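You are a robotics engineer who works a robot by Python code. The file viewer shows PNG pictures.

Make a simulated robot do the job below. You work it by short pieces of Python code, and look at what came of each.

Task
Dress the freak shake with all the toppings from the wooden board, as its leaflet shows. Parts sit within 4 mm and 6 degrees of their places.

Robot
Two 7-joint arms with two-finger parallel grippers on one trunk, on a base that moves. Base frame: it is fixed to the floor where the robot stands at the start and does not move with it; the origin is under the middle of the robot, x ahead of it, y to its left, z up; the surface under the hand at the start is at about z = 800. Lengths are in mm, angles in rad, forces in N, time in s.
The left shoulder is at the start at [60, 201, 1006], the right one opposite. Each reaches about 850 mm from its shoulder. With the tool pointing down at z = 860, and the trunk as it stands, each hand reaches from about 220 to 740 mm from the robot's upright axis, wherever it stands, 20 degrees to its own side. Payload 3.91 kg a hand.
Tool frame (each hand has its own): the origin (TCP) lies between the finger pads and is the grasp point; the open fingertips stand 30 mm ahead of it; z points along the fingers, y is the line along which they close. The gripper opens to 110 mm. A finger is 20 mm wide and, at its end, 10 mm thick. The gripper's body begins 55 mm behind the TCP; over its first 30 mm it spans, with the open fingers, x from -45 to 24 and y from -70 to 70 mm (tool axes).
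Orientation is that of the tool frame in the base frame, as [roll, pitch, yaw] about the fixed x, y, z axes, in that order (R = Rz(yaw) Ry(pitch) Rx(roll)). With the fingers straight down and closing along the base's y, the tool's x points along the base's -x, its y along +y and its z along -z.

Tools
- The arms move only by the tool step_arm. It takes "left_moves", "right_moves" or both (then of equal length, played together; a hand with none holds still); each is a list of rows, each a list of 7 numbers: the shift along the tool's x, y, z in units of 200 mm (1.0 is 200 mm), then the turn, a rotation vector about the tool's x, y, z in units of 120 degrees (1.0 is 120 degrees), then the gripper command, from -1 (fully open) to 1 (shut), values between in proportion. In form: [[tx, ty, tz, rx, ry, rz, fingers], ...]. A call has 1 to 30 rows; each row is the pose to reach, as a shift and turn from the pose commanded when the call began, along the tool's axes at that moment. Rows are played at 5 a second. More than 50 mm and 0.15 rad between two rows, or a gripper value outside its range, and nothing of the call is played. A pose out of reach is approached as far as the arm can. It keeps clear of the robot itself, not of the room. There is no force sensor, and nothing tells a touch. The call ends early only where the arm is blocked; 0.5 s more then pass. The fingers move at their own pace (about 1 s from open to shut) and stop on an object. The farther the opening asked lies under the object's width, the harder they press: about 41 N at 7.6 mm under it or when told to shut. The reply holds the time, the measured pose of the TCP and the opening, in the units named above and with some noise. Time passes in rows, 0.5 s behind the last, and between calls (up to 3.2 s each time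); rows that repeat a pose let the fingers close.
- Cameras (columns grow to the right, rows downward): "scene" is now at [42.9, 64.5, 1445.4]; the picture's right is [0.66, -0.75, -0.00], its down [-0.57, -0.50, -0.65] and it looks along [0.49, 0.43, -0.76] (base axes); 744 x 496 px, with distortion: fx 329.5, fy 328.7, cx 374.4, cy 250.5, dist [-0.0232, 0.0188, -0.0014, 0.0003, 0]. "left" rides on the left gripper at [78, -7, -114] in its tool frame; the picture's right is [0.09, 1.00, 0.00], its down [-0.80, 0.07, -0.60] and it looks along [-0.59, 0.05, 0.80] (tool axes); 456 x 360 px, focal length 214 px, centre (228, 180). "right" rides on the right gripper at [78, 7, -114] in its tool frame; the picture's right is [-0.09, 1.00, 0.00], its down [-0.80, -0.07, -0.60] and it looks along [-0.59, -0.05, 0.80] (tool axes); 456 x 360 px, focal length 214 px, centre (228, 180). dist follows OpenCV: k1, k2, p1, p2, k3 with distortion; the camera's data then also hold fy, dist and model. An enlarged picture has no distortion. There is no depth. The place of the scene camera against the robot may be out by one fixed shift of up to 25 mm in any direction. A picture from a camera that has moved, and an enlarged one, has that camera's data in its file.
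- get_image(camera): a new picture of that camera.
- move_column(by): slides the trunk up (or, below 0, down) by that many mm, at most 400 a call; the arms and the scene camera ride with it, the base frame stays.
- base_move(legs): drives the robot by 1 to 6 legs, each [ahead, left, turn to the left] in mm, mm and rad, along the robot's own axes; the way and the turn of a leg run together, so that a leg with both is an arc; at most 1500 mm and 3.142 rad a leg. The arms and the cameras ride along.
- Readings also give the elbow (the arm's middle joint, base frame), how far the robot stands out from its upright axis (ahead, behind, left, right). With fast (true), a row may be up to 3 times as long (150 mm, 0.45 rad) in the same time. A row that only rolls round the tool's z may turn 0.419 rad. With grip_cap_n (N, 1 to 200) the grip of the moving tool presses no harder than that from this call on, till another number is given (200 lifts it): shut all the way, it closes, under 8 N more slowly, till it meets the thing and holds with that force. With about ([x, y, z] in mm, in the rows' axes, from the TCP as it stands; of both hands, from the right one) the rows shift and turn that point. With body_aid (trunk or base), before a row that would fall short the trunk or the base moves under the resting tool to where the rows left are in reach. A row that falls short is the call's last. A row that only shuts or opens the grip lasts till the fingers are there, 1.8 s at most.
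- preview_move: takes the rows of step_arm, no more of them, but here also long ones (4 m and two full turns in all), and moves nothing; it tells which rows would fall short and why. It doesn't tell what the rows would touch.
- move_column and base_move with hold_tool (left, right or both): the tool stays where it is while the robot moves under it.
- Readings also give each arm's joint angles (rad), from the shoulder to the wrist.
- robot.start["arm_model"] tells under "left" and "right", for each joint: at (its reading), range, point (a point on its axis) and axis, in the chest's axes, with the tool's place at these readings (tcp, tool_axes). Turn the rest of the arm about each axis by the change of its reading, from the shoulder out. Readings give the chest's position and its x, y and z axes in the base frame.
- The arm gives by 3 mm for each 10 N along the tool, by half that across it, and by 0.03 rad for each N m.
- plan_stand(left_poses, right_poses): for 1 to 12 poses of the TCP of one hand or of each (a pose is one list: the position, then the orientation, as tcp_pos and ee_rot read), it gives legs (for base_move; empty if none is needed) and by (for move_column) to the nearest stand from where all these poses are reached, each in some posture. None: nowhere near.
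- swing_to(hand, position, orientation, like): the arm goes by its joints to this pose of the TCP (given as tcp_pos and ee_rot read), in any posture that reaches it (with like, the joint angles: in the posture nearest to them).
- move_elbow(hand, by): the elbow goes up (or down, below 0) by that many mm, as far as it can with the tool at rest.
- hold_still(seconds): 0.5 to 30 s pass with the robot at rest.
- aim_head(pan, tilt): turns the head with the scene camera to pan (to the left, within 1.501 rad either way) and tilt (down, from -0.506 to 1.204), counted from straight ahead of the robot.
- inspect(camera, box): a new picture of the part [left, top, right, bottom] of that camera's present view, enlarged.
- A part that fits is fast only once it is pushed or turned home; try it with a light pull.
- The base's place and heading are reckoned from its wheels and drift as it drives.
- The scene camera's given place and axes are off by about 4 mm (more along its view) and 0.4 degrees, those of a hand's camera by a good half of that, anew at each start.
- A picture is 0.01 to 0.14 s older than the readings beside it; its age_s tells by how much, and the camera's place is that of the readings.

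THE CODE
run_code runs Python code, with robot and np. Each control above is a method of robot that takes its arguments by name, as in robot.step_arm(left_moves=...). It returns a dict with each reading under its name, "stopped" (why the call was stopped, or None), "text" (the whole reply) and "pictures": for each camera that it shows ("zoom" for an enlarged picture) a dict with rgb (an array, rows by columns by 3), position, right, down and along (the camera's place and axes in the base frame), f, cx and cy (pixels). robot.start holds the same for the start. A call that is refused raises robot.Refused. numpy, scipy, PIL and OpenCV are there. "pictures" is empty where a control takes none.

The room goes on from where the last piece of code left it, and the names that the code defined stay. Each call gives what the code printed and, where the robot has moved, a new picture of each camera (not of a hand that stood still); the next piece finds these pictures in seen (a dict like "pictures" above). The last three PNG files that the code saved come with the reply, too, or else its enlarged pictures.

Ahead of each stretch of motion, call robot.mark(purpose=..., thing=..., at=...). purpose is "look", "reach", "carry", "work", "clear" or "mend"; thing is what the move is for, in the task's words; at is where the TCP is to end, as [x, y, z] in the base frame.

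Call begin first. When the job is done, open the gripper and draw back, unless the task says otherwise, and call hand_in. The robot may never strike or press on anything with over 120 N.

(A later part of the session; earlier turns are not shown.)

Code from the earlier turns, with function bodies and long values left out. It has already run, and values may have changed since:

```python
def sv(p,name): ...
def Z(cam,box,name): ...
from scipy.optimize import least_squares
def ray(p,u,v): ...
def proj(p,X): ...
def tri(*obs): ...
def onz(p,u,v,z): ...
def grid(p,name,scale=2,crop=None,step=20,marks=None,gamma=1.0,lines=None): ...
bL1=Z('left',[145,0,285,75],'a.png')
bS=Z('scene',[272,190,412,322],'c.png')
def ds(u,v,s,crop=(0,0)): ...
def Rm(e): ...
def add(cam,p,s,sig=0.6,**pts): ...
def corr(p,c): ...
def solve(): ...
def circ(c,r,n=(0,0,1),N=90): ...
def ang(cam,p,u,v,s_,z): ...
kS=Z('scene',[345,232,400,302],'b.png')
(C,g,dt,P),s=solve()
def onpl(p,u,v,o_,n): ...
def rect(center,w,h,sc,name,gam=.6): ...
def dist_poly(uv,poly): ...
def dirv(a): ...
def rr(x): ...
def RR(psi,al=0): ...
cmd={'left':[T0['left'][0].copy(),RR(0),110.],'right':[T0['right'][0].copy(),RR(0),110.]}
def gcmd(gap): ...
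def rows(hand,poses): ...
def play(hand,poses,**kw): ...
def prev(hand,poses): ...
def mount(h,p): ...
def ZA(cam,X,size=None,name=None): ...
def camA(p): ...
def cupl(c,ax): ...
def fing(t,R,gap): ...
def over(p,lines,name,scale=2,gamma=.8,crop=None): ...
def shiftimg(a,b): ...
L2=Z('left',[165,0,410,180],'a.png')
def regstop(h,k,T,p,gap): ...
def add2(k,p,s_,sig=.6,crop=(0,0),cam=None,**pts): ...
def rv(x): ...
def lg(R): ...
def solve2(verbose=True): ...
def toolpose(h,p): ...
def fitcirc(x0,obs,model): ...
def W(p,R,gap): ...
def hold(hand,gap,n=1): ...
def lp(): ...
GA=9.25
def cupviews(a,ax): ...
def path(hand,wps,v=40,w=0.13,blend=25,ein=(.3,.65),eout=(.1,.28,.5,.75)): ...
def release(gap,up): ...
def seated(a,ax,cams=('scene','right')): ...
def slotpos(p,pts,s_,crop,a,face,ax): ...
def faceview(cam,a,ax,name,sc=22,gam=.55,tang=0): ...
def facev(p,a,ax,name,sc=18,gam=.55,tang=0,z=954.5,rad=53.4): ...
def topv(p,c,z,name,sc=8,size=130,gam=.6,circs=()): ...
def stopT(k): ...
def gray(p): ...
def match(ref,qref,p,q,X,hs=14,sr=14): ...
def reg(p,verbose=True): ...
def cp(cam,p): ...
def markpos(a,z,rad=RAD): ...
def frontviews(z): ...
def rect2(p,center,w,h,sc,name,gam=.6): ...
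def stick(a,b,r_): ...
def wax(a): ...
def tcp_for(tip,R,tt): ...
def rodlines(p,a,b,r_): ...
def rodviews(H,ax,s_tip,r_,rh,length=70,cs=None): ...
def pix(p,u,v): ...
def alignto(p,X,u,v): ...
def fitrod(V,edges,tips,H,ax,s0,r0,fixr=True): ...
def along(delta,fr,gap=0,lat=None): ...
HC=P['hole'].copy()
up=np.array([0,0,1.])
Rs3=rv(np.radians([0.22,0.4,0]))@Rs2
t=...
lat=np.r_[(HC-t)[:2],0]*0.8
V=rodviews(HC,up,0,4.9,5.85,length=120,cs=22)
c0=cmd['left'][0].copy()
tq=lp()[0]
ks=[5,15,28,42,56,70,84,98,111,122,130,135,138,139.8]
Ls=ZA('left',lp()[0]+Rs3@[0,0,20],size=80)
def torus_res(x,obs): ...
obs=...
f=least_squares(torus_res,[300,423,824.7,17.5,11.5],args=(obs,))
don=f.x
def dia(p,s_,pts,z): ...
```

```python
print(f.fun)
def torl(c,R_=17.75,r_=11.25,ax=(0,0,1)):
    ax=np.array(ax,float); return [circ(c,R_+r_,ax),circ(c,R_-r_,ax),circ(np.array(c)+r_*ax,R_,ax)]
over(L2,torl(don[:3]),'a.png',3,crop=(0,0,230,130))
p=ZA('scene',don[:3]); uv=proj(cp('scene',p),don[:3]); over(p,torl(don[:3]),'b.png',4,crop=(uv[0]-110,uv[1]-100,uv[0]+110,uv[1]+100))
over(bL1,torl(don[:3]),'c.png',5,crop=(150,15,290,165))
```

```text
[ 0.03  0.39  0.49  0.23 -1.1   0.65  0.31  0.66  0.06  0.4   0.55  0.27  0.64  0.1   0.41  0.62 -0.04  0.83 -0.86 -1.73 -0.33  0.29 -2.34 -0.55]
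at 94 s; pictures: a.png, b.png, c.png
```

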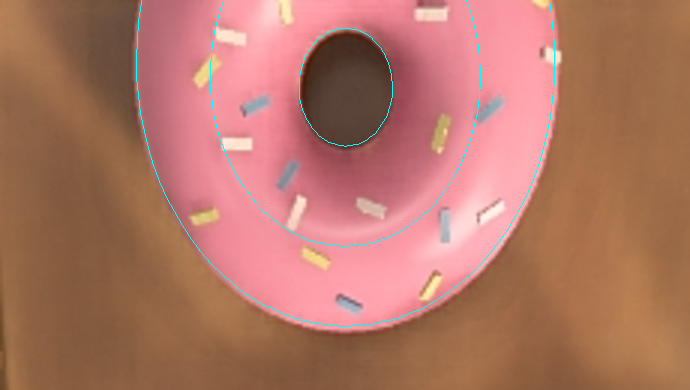

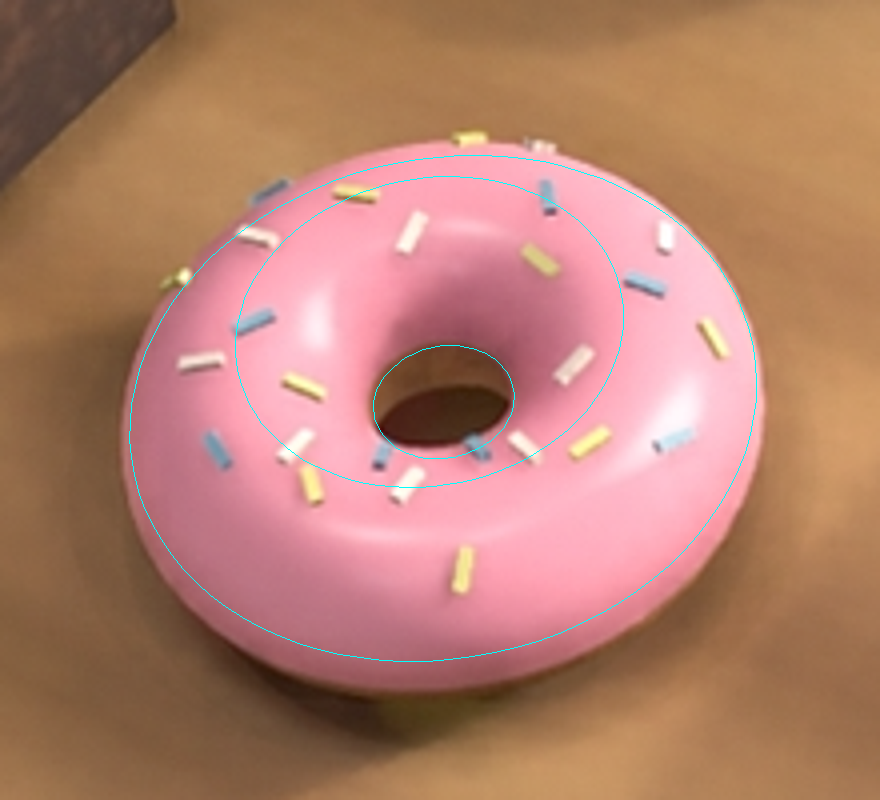

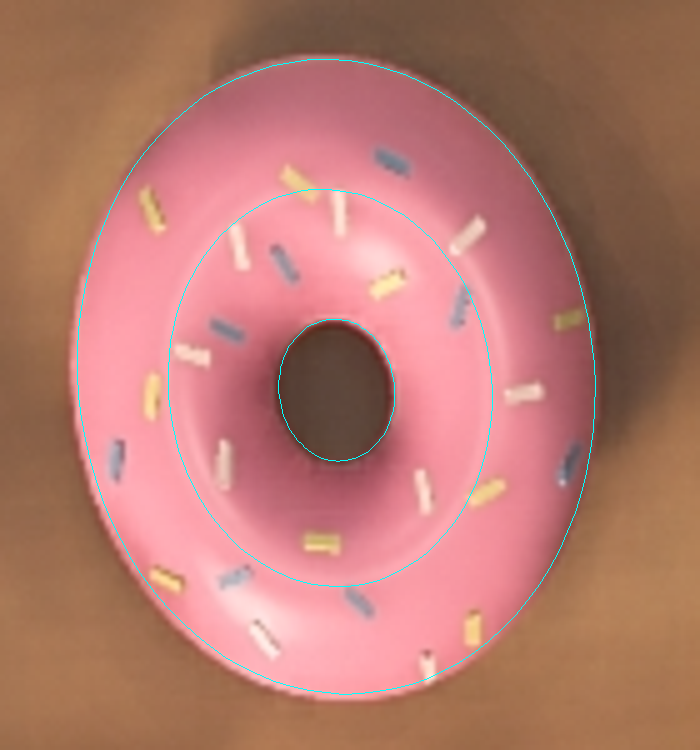

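```python
robot.mark(purpose='clear',thing='straw',at=[448.,187.,1125.])
r=release(30,[0,0,1.6])
assert r['left_finger_gap']>25
Rd=RR(GA,-25); dT=np.array([-1.5,0,24.]); dc=np.array([293.,430.5,824.3])
gd=dc-Rd@dT
robot.mark(purpose='reach',thing='doughnut',at=[*map(float,gd)])
off=np.array([-.9,-2.,.4])
c0=cmd['left'][0]
pp=path('left',[(c0+[0,0,72],Rs3,30),W([385,320,1090],RR(GA,-5),60),W(gd+[0,0,75],Rd,76),W(gd+[0,0,1.0],Rd,76)],v=42,w=.14,blend=25,eout=(.06,.16,.32,.5,.75))
print(np.array([p[0] for p in pp])); r=prev('left',pp)
if 'every row' in r['text']:
    r=play('left',pp); T=lp(); print(T[0]-gd, T[1].T@(dc-T[0]))
    ln=torl(dc,18,11.2)+fing(*T,77.5)
    L1=ZA('left',dc,size=120); over(L1,ln,'a.png',2.4)
    p=ZA('scene',dc+[0,0,10]); over(p,ln,'b.png',1.6)
```

```text
t 94.4 rows 2 tcp [ 449.8  186.9 1063.7] err [ 0.24 -1.2   0.26] mrad [-1.    3.85 -0.68] gap 30.0 stop None chest [0.7, 0.3, 1005.3]
[[ 449.56  188.1  1075.3 ]
 [ 449.56  188.1  1100.98]
 [ 442.24  203.51 1129.53]
 [ 425.97  237.73 1118.45]
 [ 409.76  271.82 1106.78]
 [ 393.53  305.82 1094.88]
 [ 377.38  333.41 1072.35]
 [ 362.32  353.67 1041.96]
 [ 347.26  373.9  1011.55]
 [ 332.2   394.12  981.13]
 [ 317.14  414.35  950.71]
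 [ 304.54  431.27  917.67]
 [ 302.57  433.91  888.38]
 [ 302.57  433.91  868.62]
 [ 302.57  433.91  855.98]
 [ 302.57  433.91  849.66]
 [ 302.57  433.91  847.29]]
every row is in reach
t 98.6 rows 17 tcp [302.3 433.  847.3] err [-0.27 -0.91  0.01] mrad [-0.48 -0.41  2.4 ] gap 75.8 stop None chest [1.2, 1.1, 1005.4]
[0.96 1.28 0.65] [-0.72 -1.03 25.08]
at 99 s; pictures: scene, left, a.png, b.png
```

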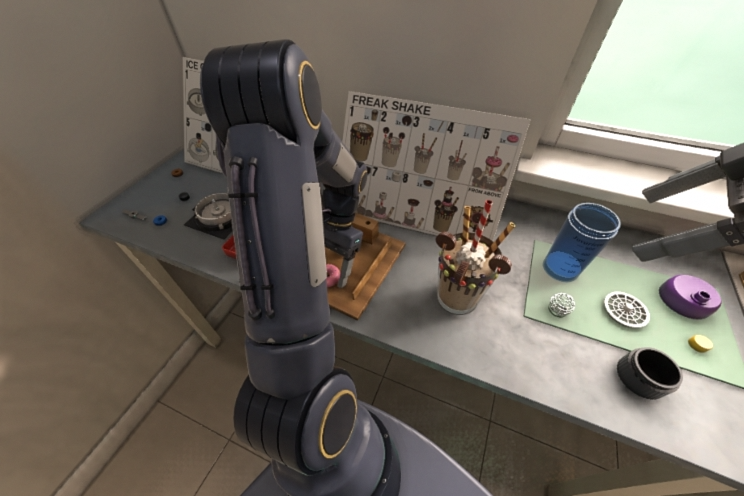

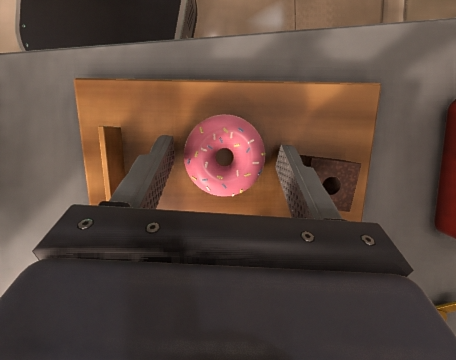

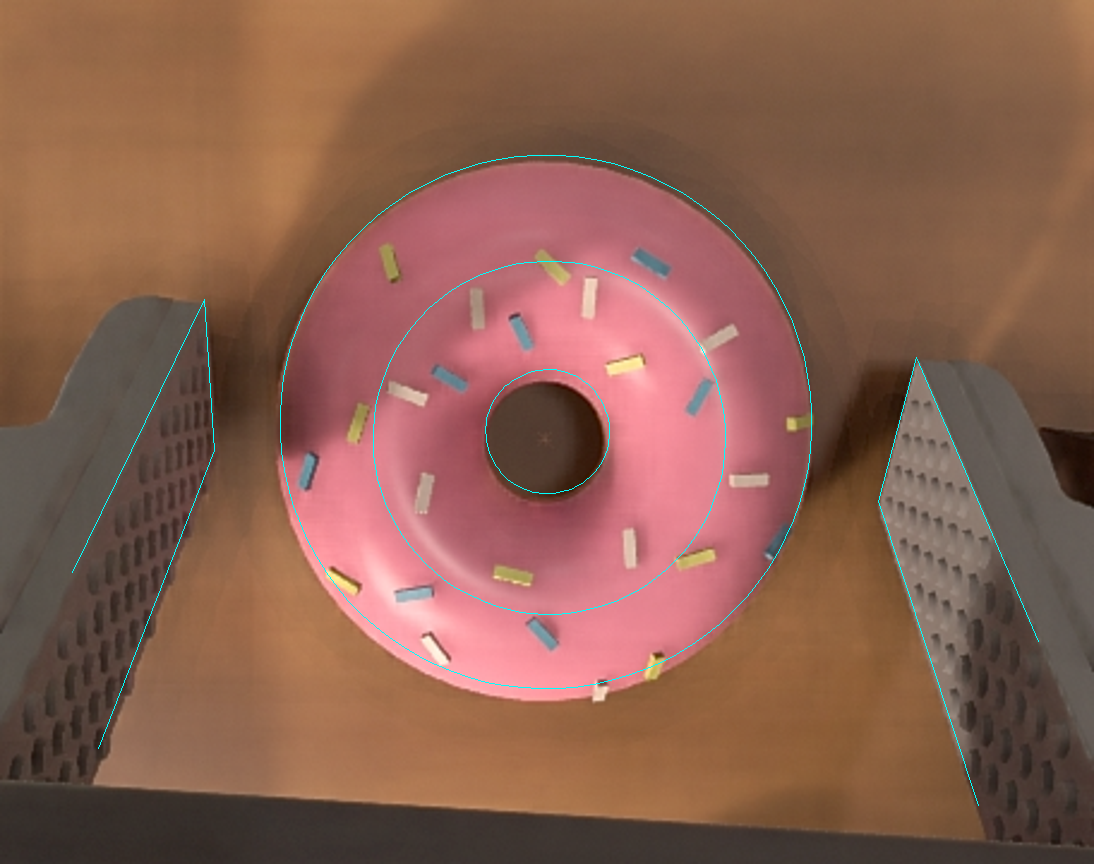

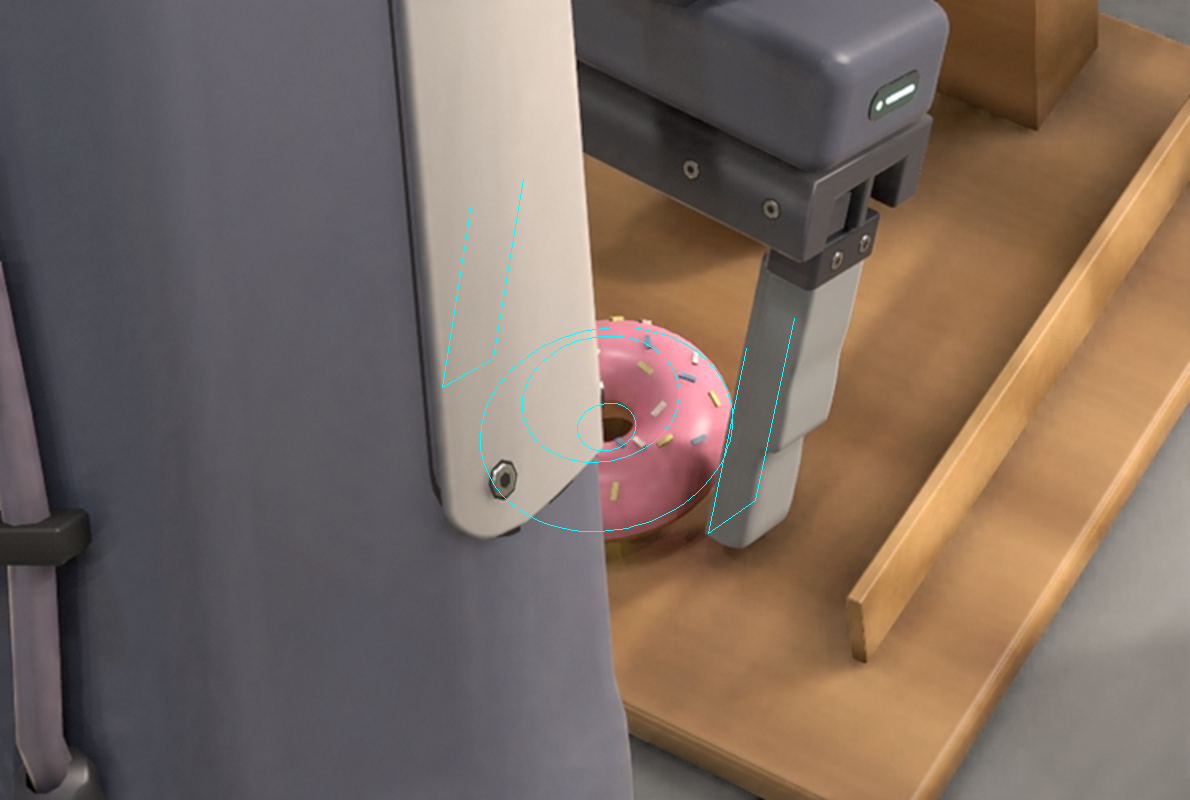

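```python
c0=cmd['left'][0]-1.2*Rd[:,1]-[0,0,.7]
r=play('left',[(c0,Rd,68),(c0,Rd,0)],grip_cap_n=10)
Tg=lp(); Ld=ZA('left',dc,size=80); over(Ld,torl(dc,18,11.2)+fing(*Tg,r['left_finger_gap']+1.5),'a.png',2.4)
V={}
for cam,n in [('scene','b.png'),('right','c.png')]:
    p=ZA(cam,HC+[0,0,60],size=175)
    if cam=='scene': reg(p)
    uv=proj(cp(cam,p),HC+[0,0,60]); H_=np.asarray(p['rgb']).shape[0]; cr=(int(uv[0])-110,0,int(uv[0])+110,H_); sc=1200/H_
    over(p,rodlines(p,HC+116*up,HC,4.9)+[circ(HC,5.85)],n,sc,crop=cr); p['crop']=cr[:2]; p['sc']=sc; V[cam]=p
```

```text
t 100.3 rows 2 tcp [302.7 432.  848.9] err [-0.06 -0.73  2.31] mrad [-1.13  3.53  4.4 ] gap 56.5 stop None chest [1.2, 1.1, 1005.4]
scene reg [-0.12 -0.6 ] 2 [0.04 0.  ]
at 100 s; pictures: scene, left, a.png, b.png, c.png
```

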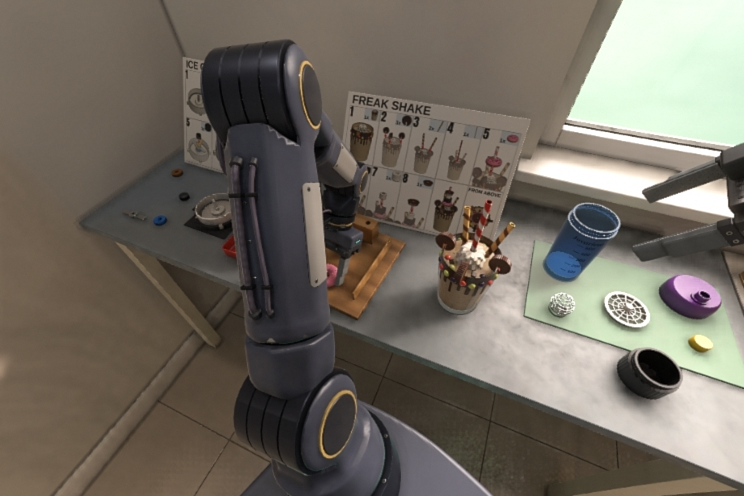

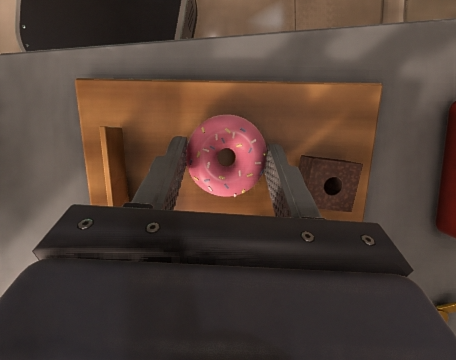

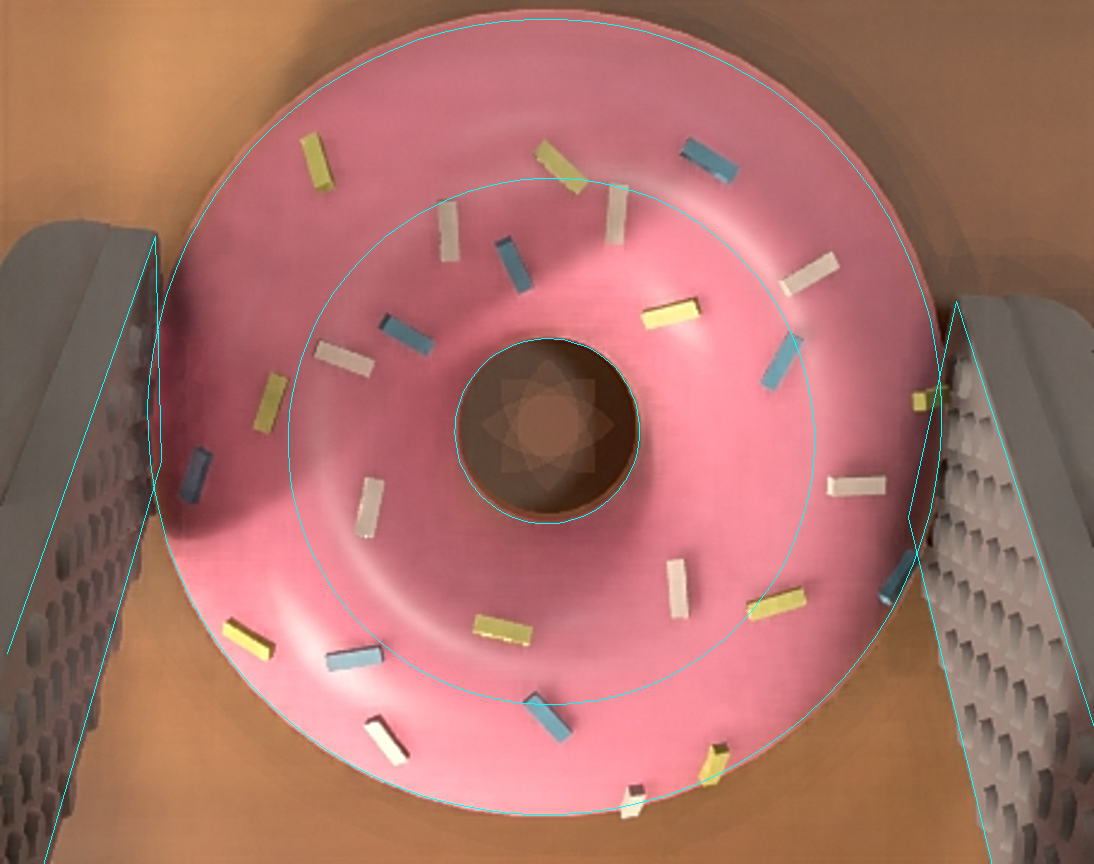

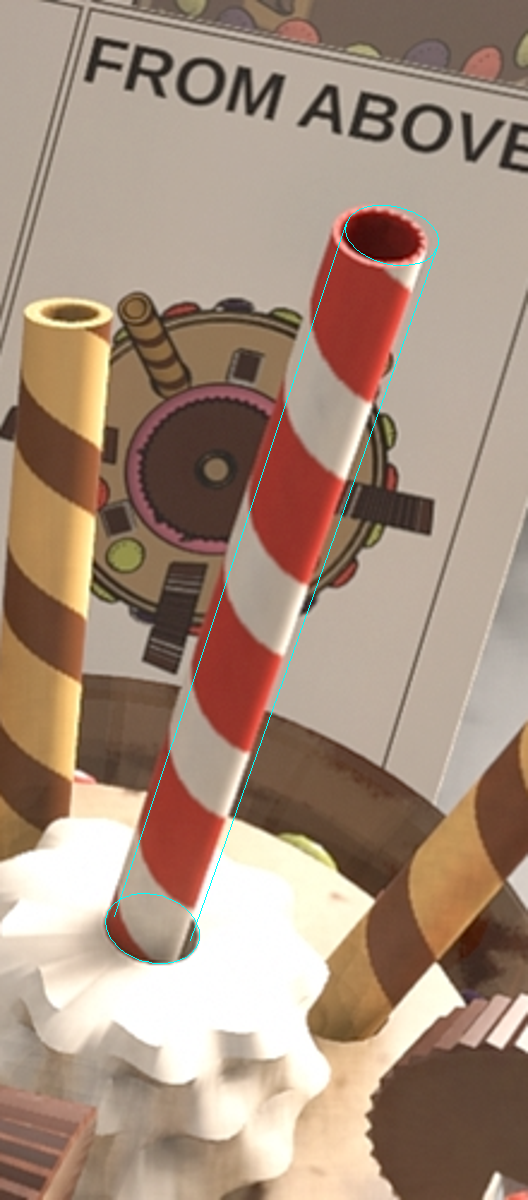

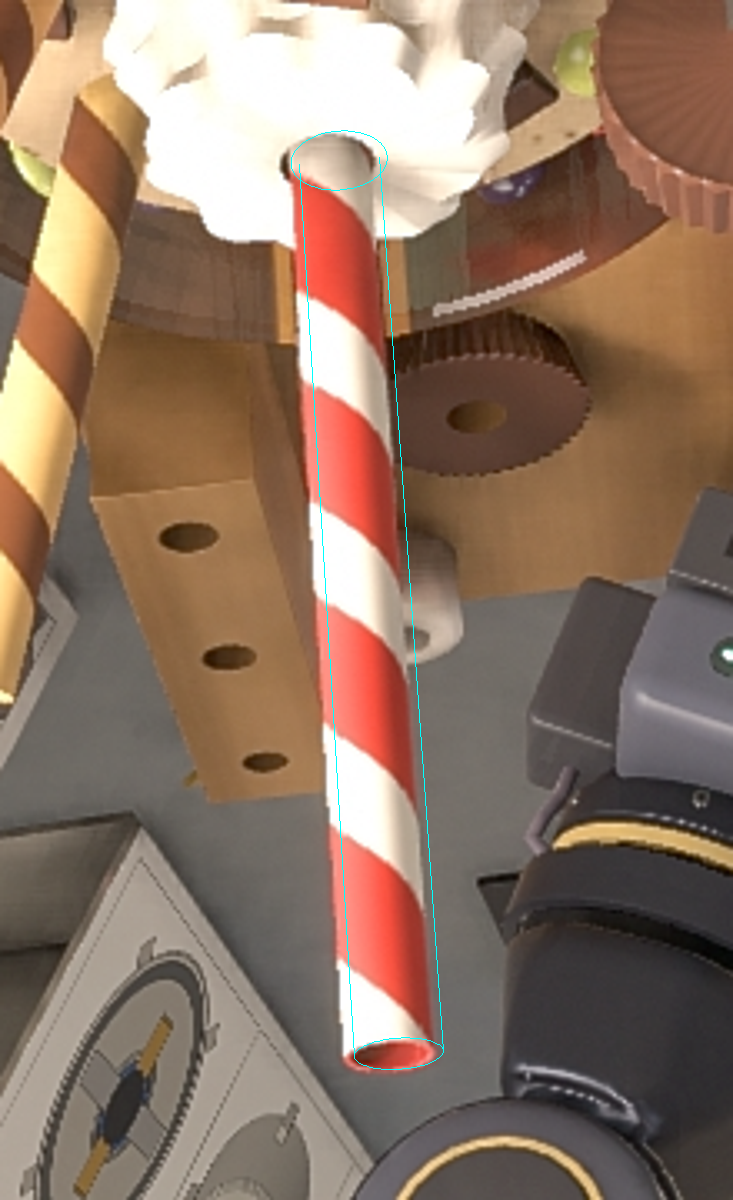

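```python
print(Tg[0],Tg[1].T@(dc-Tg[0]),toolpose('left',Ld)[0],toolpose('left',L1)[0])
print('dist before',L1['f']*59.3/(533/2.4),'after',Ld['f']*59.3/(794/2.4), L1['f'],Ld['f'])
p=ZA('scene',dc+[0,0,10]); over(p,torl(dc,18,11.2)+fing(*Tg,58),'b.png',1.6)
print(p['cx'],p['cy'])
p=ZA('right',dc+[0,0,10]); uv=proj(cp('right',p),dc); over(p,fing(*Tg,58),'c.png',5,crop=(uv[0]-100,uv[1]-70,uv[0]+100,uv[1]+110))
alignto(V['right'],HC,328,161); alignto(V['scene'],HC,152,929)
print(tri((cp('right',V['right']),*pix(V['right'],389,1056)),(cp('scene',V['scene']),*pix(V['scene'],380,236))))
```

```text
[302.28 431.99 848.07] [-1.56  0.05 25.52] [301.87 431.98 847.25] [302.96 433.38 847.38]
dist before 156.73891181988742 after 157.35859949622161 587.0 877.9
662.4 117.3
(array([ 451.24,  189.25, 1075.85]), array([0.11, 0.11]))
at 100 s; pictures: b.png, c.png
```

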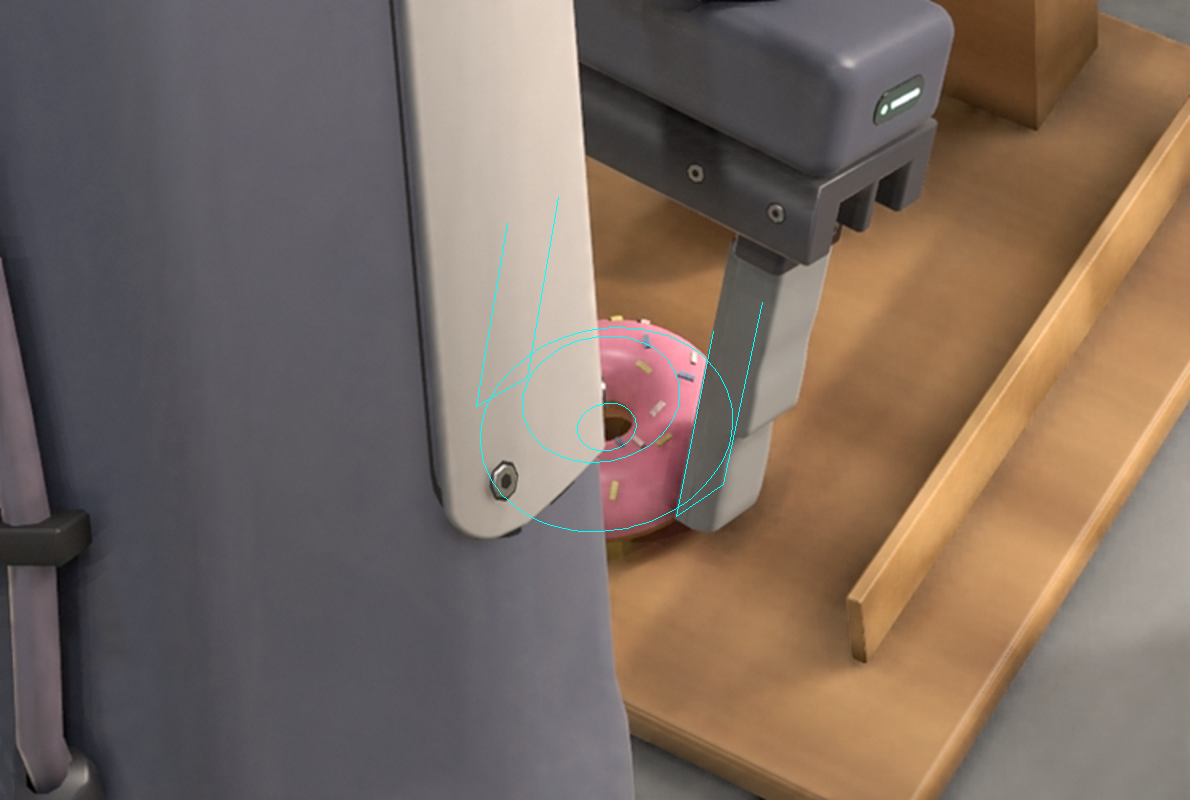

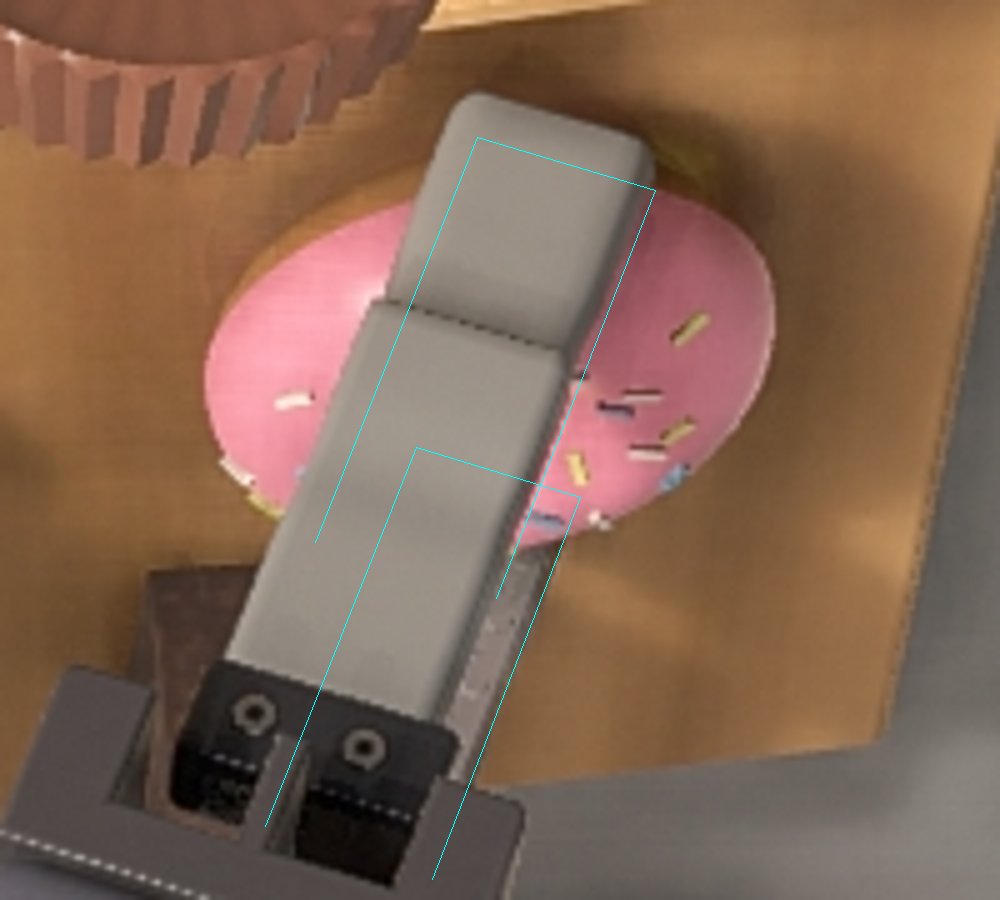

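```python
ST=np.array([451.3,189.2,1075.9]); dT=np.array([-1.6,0,24.9])
robot.mark(purpose='carry',thing='doughnut',at=[*map(float,np.r_[ST[:2],984]-Rd@dT)])
off=np.array([-.4,-1.7,.5]); c0=cmd['left'][0]
pp=path('left',[(c0+[0,0,70],Rd,0),W(np.array([410,265,1120])-Rd@dT,Rd,0),W(ST+[0,0,52]-Rd@dT,Rd,0),W(ST+[0,0,18]-Rd@dT,Rd,0)],v=40,blend=20,ein=(.15,.35,.65),eout=(.06,.16,.32,.5,.75))
print(np.array([p[0]+Rd@dT for p in pp])); r=prev('left',pp)
def ringviews(zc,lines,size=70):
    V={}; c=np.r_[ST[:2],zc]
    for cam,n in [('left','a.png'),('scene','b.png'),('right','c.png')]:
        cc=c if cam=='left' else c-[0,0,14]
        p=ZA(cam,cc,size=size if cam=='left' else 60); uv=proj(cp(cam,p),cc); h=140 if cam=='scene' else 175
        cr=(int(max(0,uv[0]-h)),int(max(0,uv[1]-h)),int(uv[0]+h),int(uv[1]+h)); sc=3.6 if cam=='scene' else 2.8
        over(p,lines+rodlines(p,ST,ST-[0,0,40],4.9),n,sc,crop=cr,gamma=.7); p['crop']=cr[:2]; p['sc']=sc; V[cam]=p
    return V
if 'every row' in r['text']:
    r=play('left',pp); T=lp(); c=T[0]+T[1]@dT; print(c-ST)
    V=ringviews(c[2],torl(c,18,11.5)[:2])
```

```text
[[ 293.81  431.27  828.93]
 [ 293.81  431.27  841.95]
 [ 293.81  431.27  866.14]
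 [ 298.62  424.48  901.75]
 [ 312.66  404.66  929.91]
 [ 326.98  384.44  957.69]
 [ 341.3   364.23  985.47]
 [ 355.62  344.02 1013.25]
 [ 369.94  323.8  1041.03]
 [ 384.26  303.59 1068.8 ]
 [ 398.59  283.38 1096.58]
 [ 414.38  259.09 1119.01]
 [ 432.14  226.79 1123.66]
 [ 445.45  202.37 1125.43]
 [ 451.42  191.42 1113.43]
 [ 451.7   190.9  1101.59]
 [ 451.7   190.9  1095.63]
 [ 451.7   190.9  1093.4 ]]
left hand would fall short: row 12, 13, 14, 15, 16, 17, 18 (row 12: joint 6 at its end (1 is at the shoulder); short by 21.0 mm and 0.0 rad; the last pose is in reach with the trunk moved by 50.0 mm; with body_aid the robot looks for a place from which the rows are in reach)
at 100 s; pictures: scene
```

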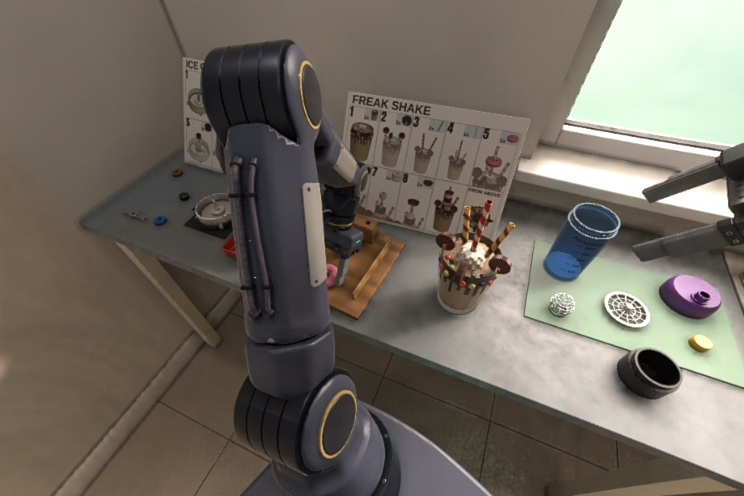

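```python
def donpath(psi):
    Rq=RR(psi,-25); Rh=RR(GA+(psi-GA)*.9,-25); c0=cmd['left'][0]
    return Rq,path('left',[(c0+[0,0,60],Rd,0),W(np.array([410,265,1118])-Rh@dT,Rh,0),W(ST+[0,0,50]-Rq@dT,Rq,0),W(ST+[0,0,18]-Rq@dT,Rq,0)],v=40,w=.14,blend=20,ein=(.15,.35,.65),eout=(.06,.16,.32,.5,.75))
for psi in [45,70,GA+90]:
    Rq,pp=donpath(psi); print(psi,len(pp)); prev('left',pp+[(pp[-1][0]-[0,0,k],Rq,0) for k in (40,80,110)])
print(np.array([p[0]+p[1]@dT for p in pp]))
```

```text
45 17
every row is in reach
70 17
every row is in reach
99.25 20
every row is in reach
[[ 293.81  431.27  829.  ]
 [ 293.81  431.27  842.21]
 [ 293.85  431.2   866.75]
 [ 301.01  420.19  898.64]
 [ 311.44  404.39  920.52]
 [ 322.02  388.64  942.41]
 [ 332.73  372.98  964.29]
 [ 343.58  357.41  986.17]
 [ 354.53  341.95 1008.05]
 [ 365.58  326.62 1029.93]
 [ 376.71  311.42 1051.81]
 [ 387.9   296.37 1073.69]
 [ 399.13  281.47 1095.57]
 [ 412.43  262.37 1115.92]
 [ 430.63  229.54 1121.37]
 [ 444.21  204.63 1123.66]
 [ 451.14  191.92 1113.59]
 [ 451.7   190.9  1101.7 ]
 [ 451.7   190.9  1095.66]
 [ 451.7   190.9  1093.4 ]]
at 100 s; pictures: scene
```

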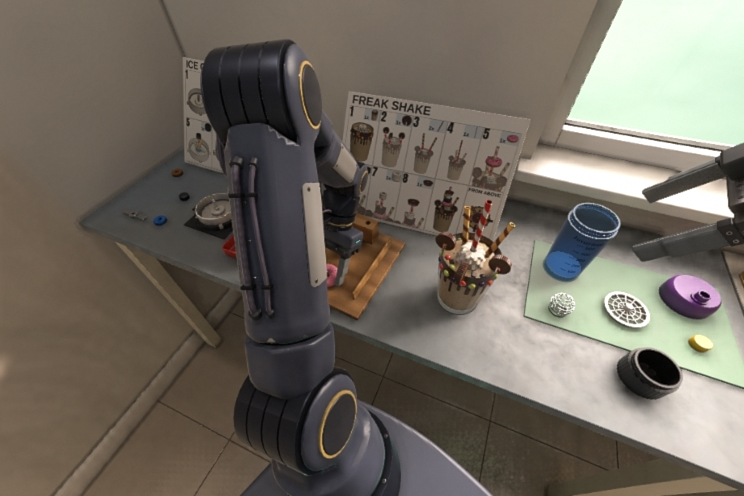

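```python
robot.mark(purpose='carry',thing='doughnut',at=[*map(float,np.r_[ST[:2],984]-Rq@dT)])
r=play('left',pp); T=lp(); c=T[0]+T[1]@dT; print(c-ST, r['left_joint angles'])
V=ringviews(c[2],torl(c,18,11.5)[:2])
```

```text
t 104.7 rows 20 tcp [ 450.   198.5 1118.2] err [-0.24 -1.36  1.56] mrad [-4.29  3.52 -2.6 ] gap 56.5 stop None chest [1.2, 0.7, 1005.4]
[ 0.24  0.73 18.55] [-0.244, 0.197, -0.22, 1.452, 0.127, 1.429, 1.735]
at 105 s; pictures: scene, left, a.png, b.png, c.png
```

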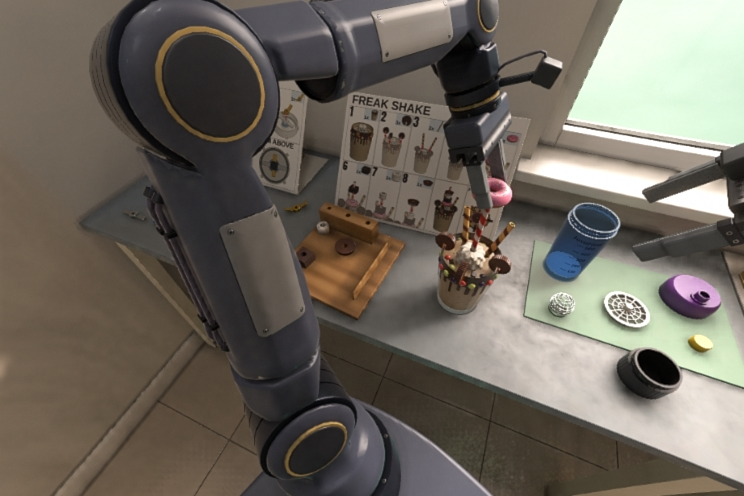

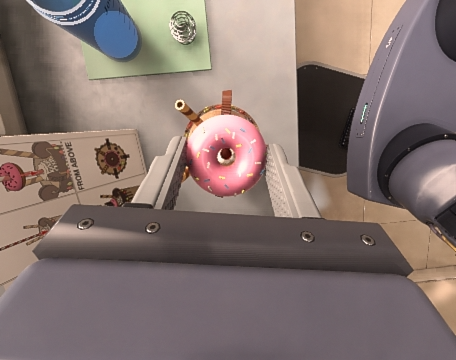

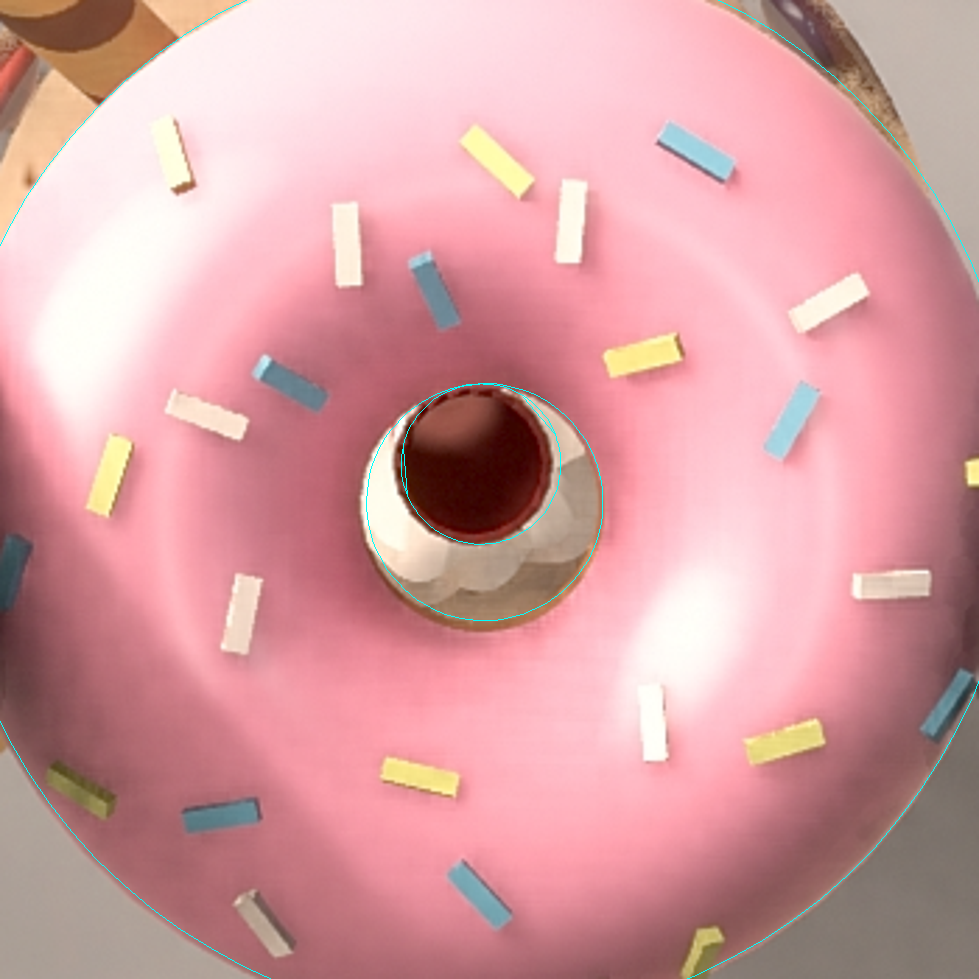

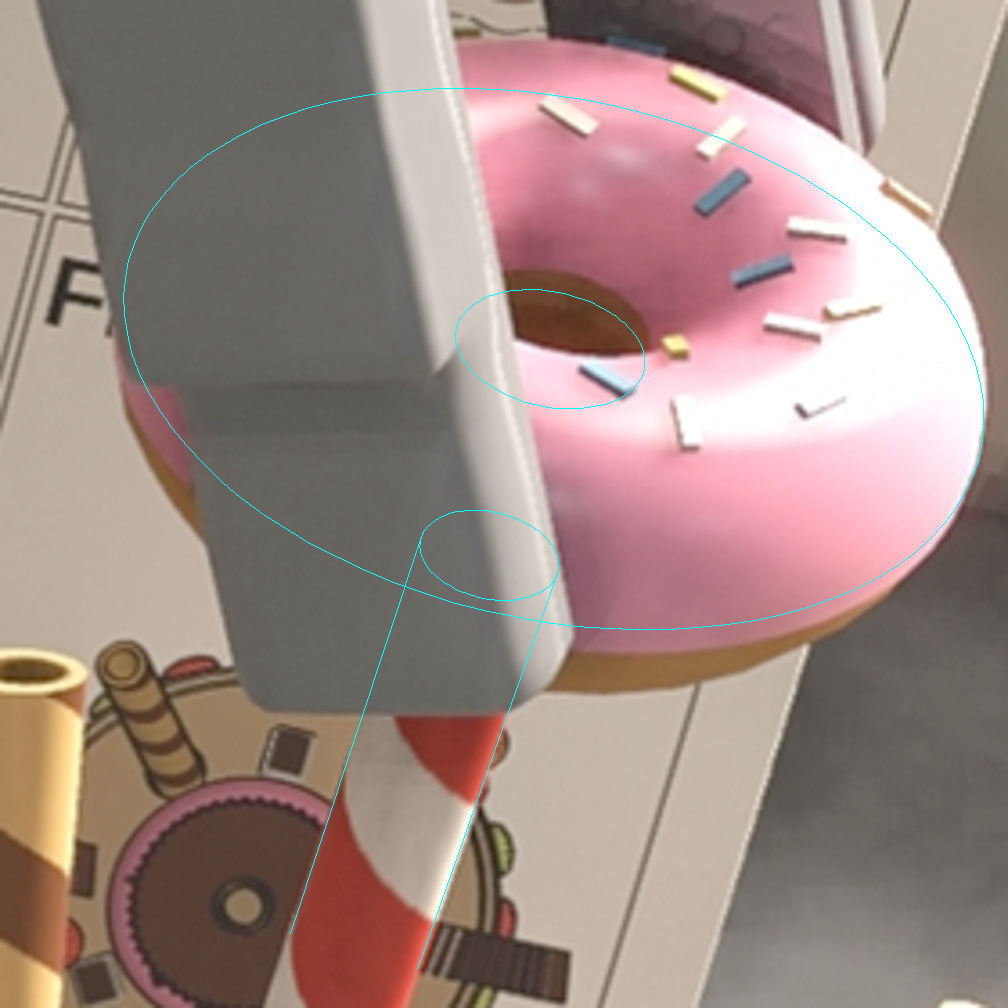

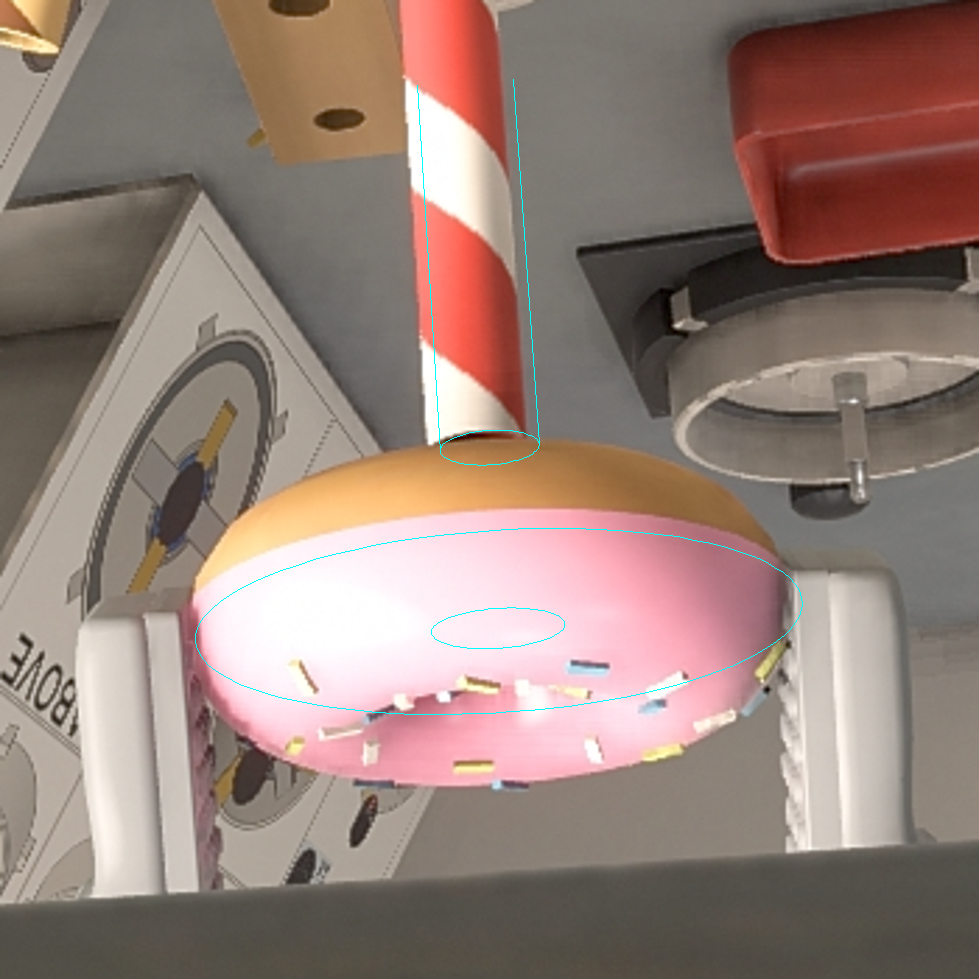

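```python
c0=cmd['left'][0].copy(); lat=np.array([.15,-.8,0]); D=c[2]-981.5
ks=[1,4,9,15,22,32,46,61,76,90,101,D-5,D-1.6,D]
r=play('left',[(c0+lat+np.array([0,-.3,0])*k/D-k*up,Rq,0) for k in ks])
T=lp(); c=T[0]+T[1]@dT; print(c)
for cam,n in [('scene','b.png'),('right','c.png')]:
    p=ZA(cam,HC+[0,0,45],size=200); grid(p,n,1.5 if cam=='scene' else 2.4,gamma=.8)
grid(ZA('left',c,size=130),'a.png',2)
```

```text
t 107.8 rows 14 tcp [ 450.1  197.4 1004.9] err [-0.29 -1.36  1.2 ] mrad [ 0.56 -1.37  5.03] gap 56.5 stop None chest [1.3, 0.7, 1005.4]
[452.3  188.9  981.49]
at 108 s; pictures: scene, left, b.png, c.png, a.png
```

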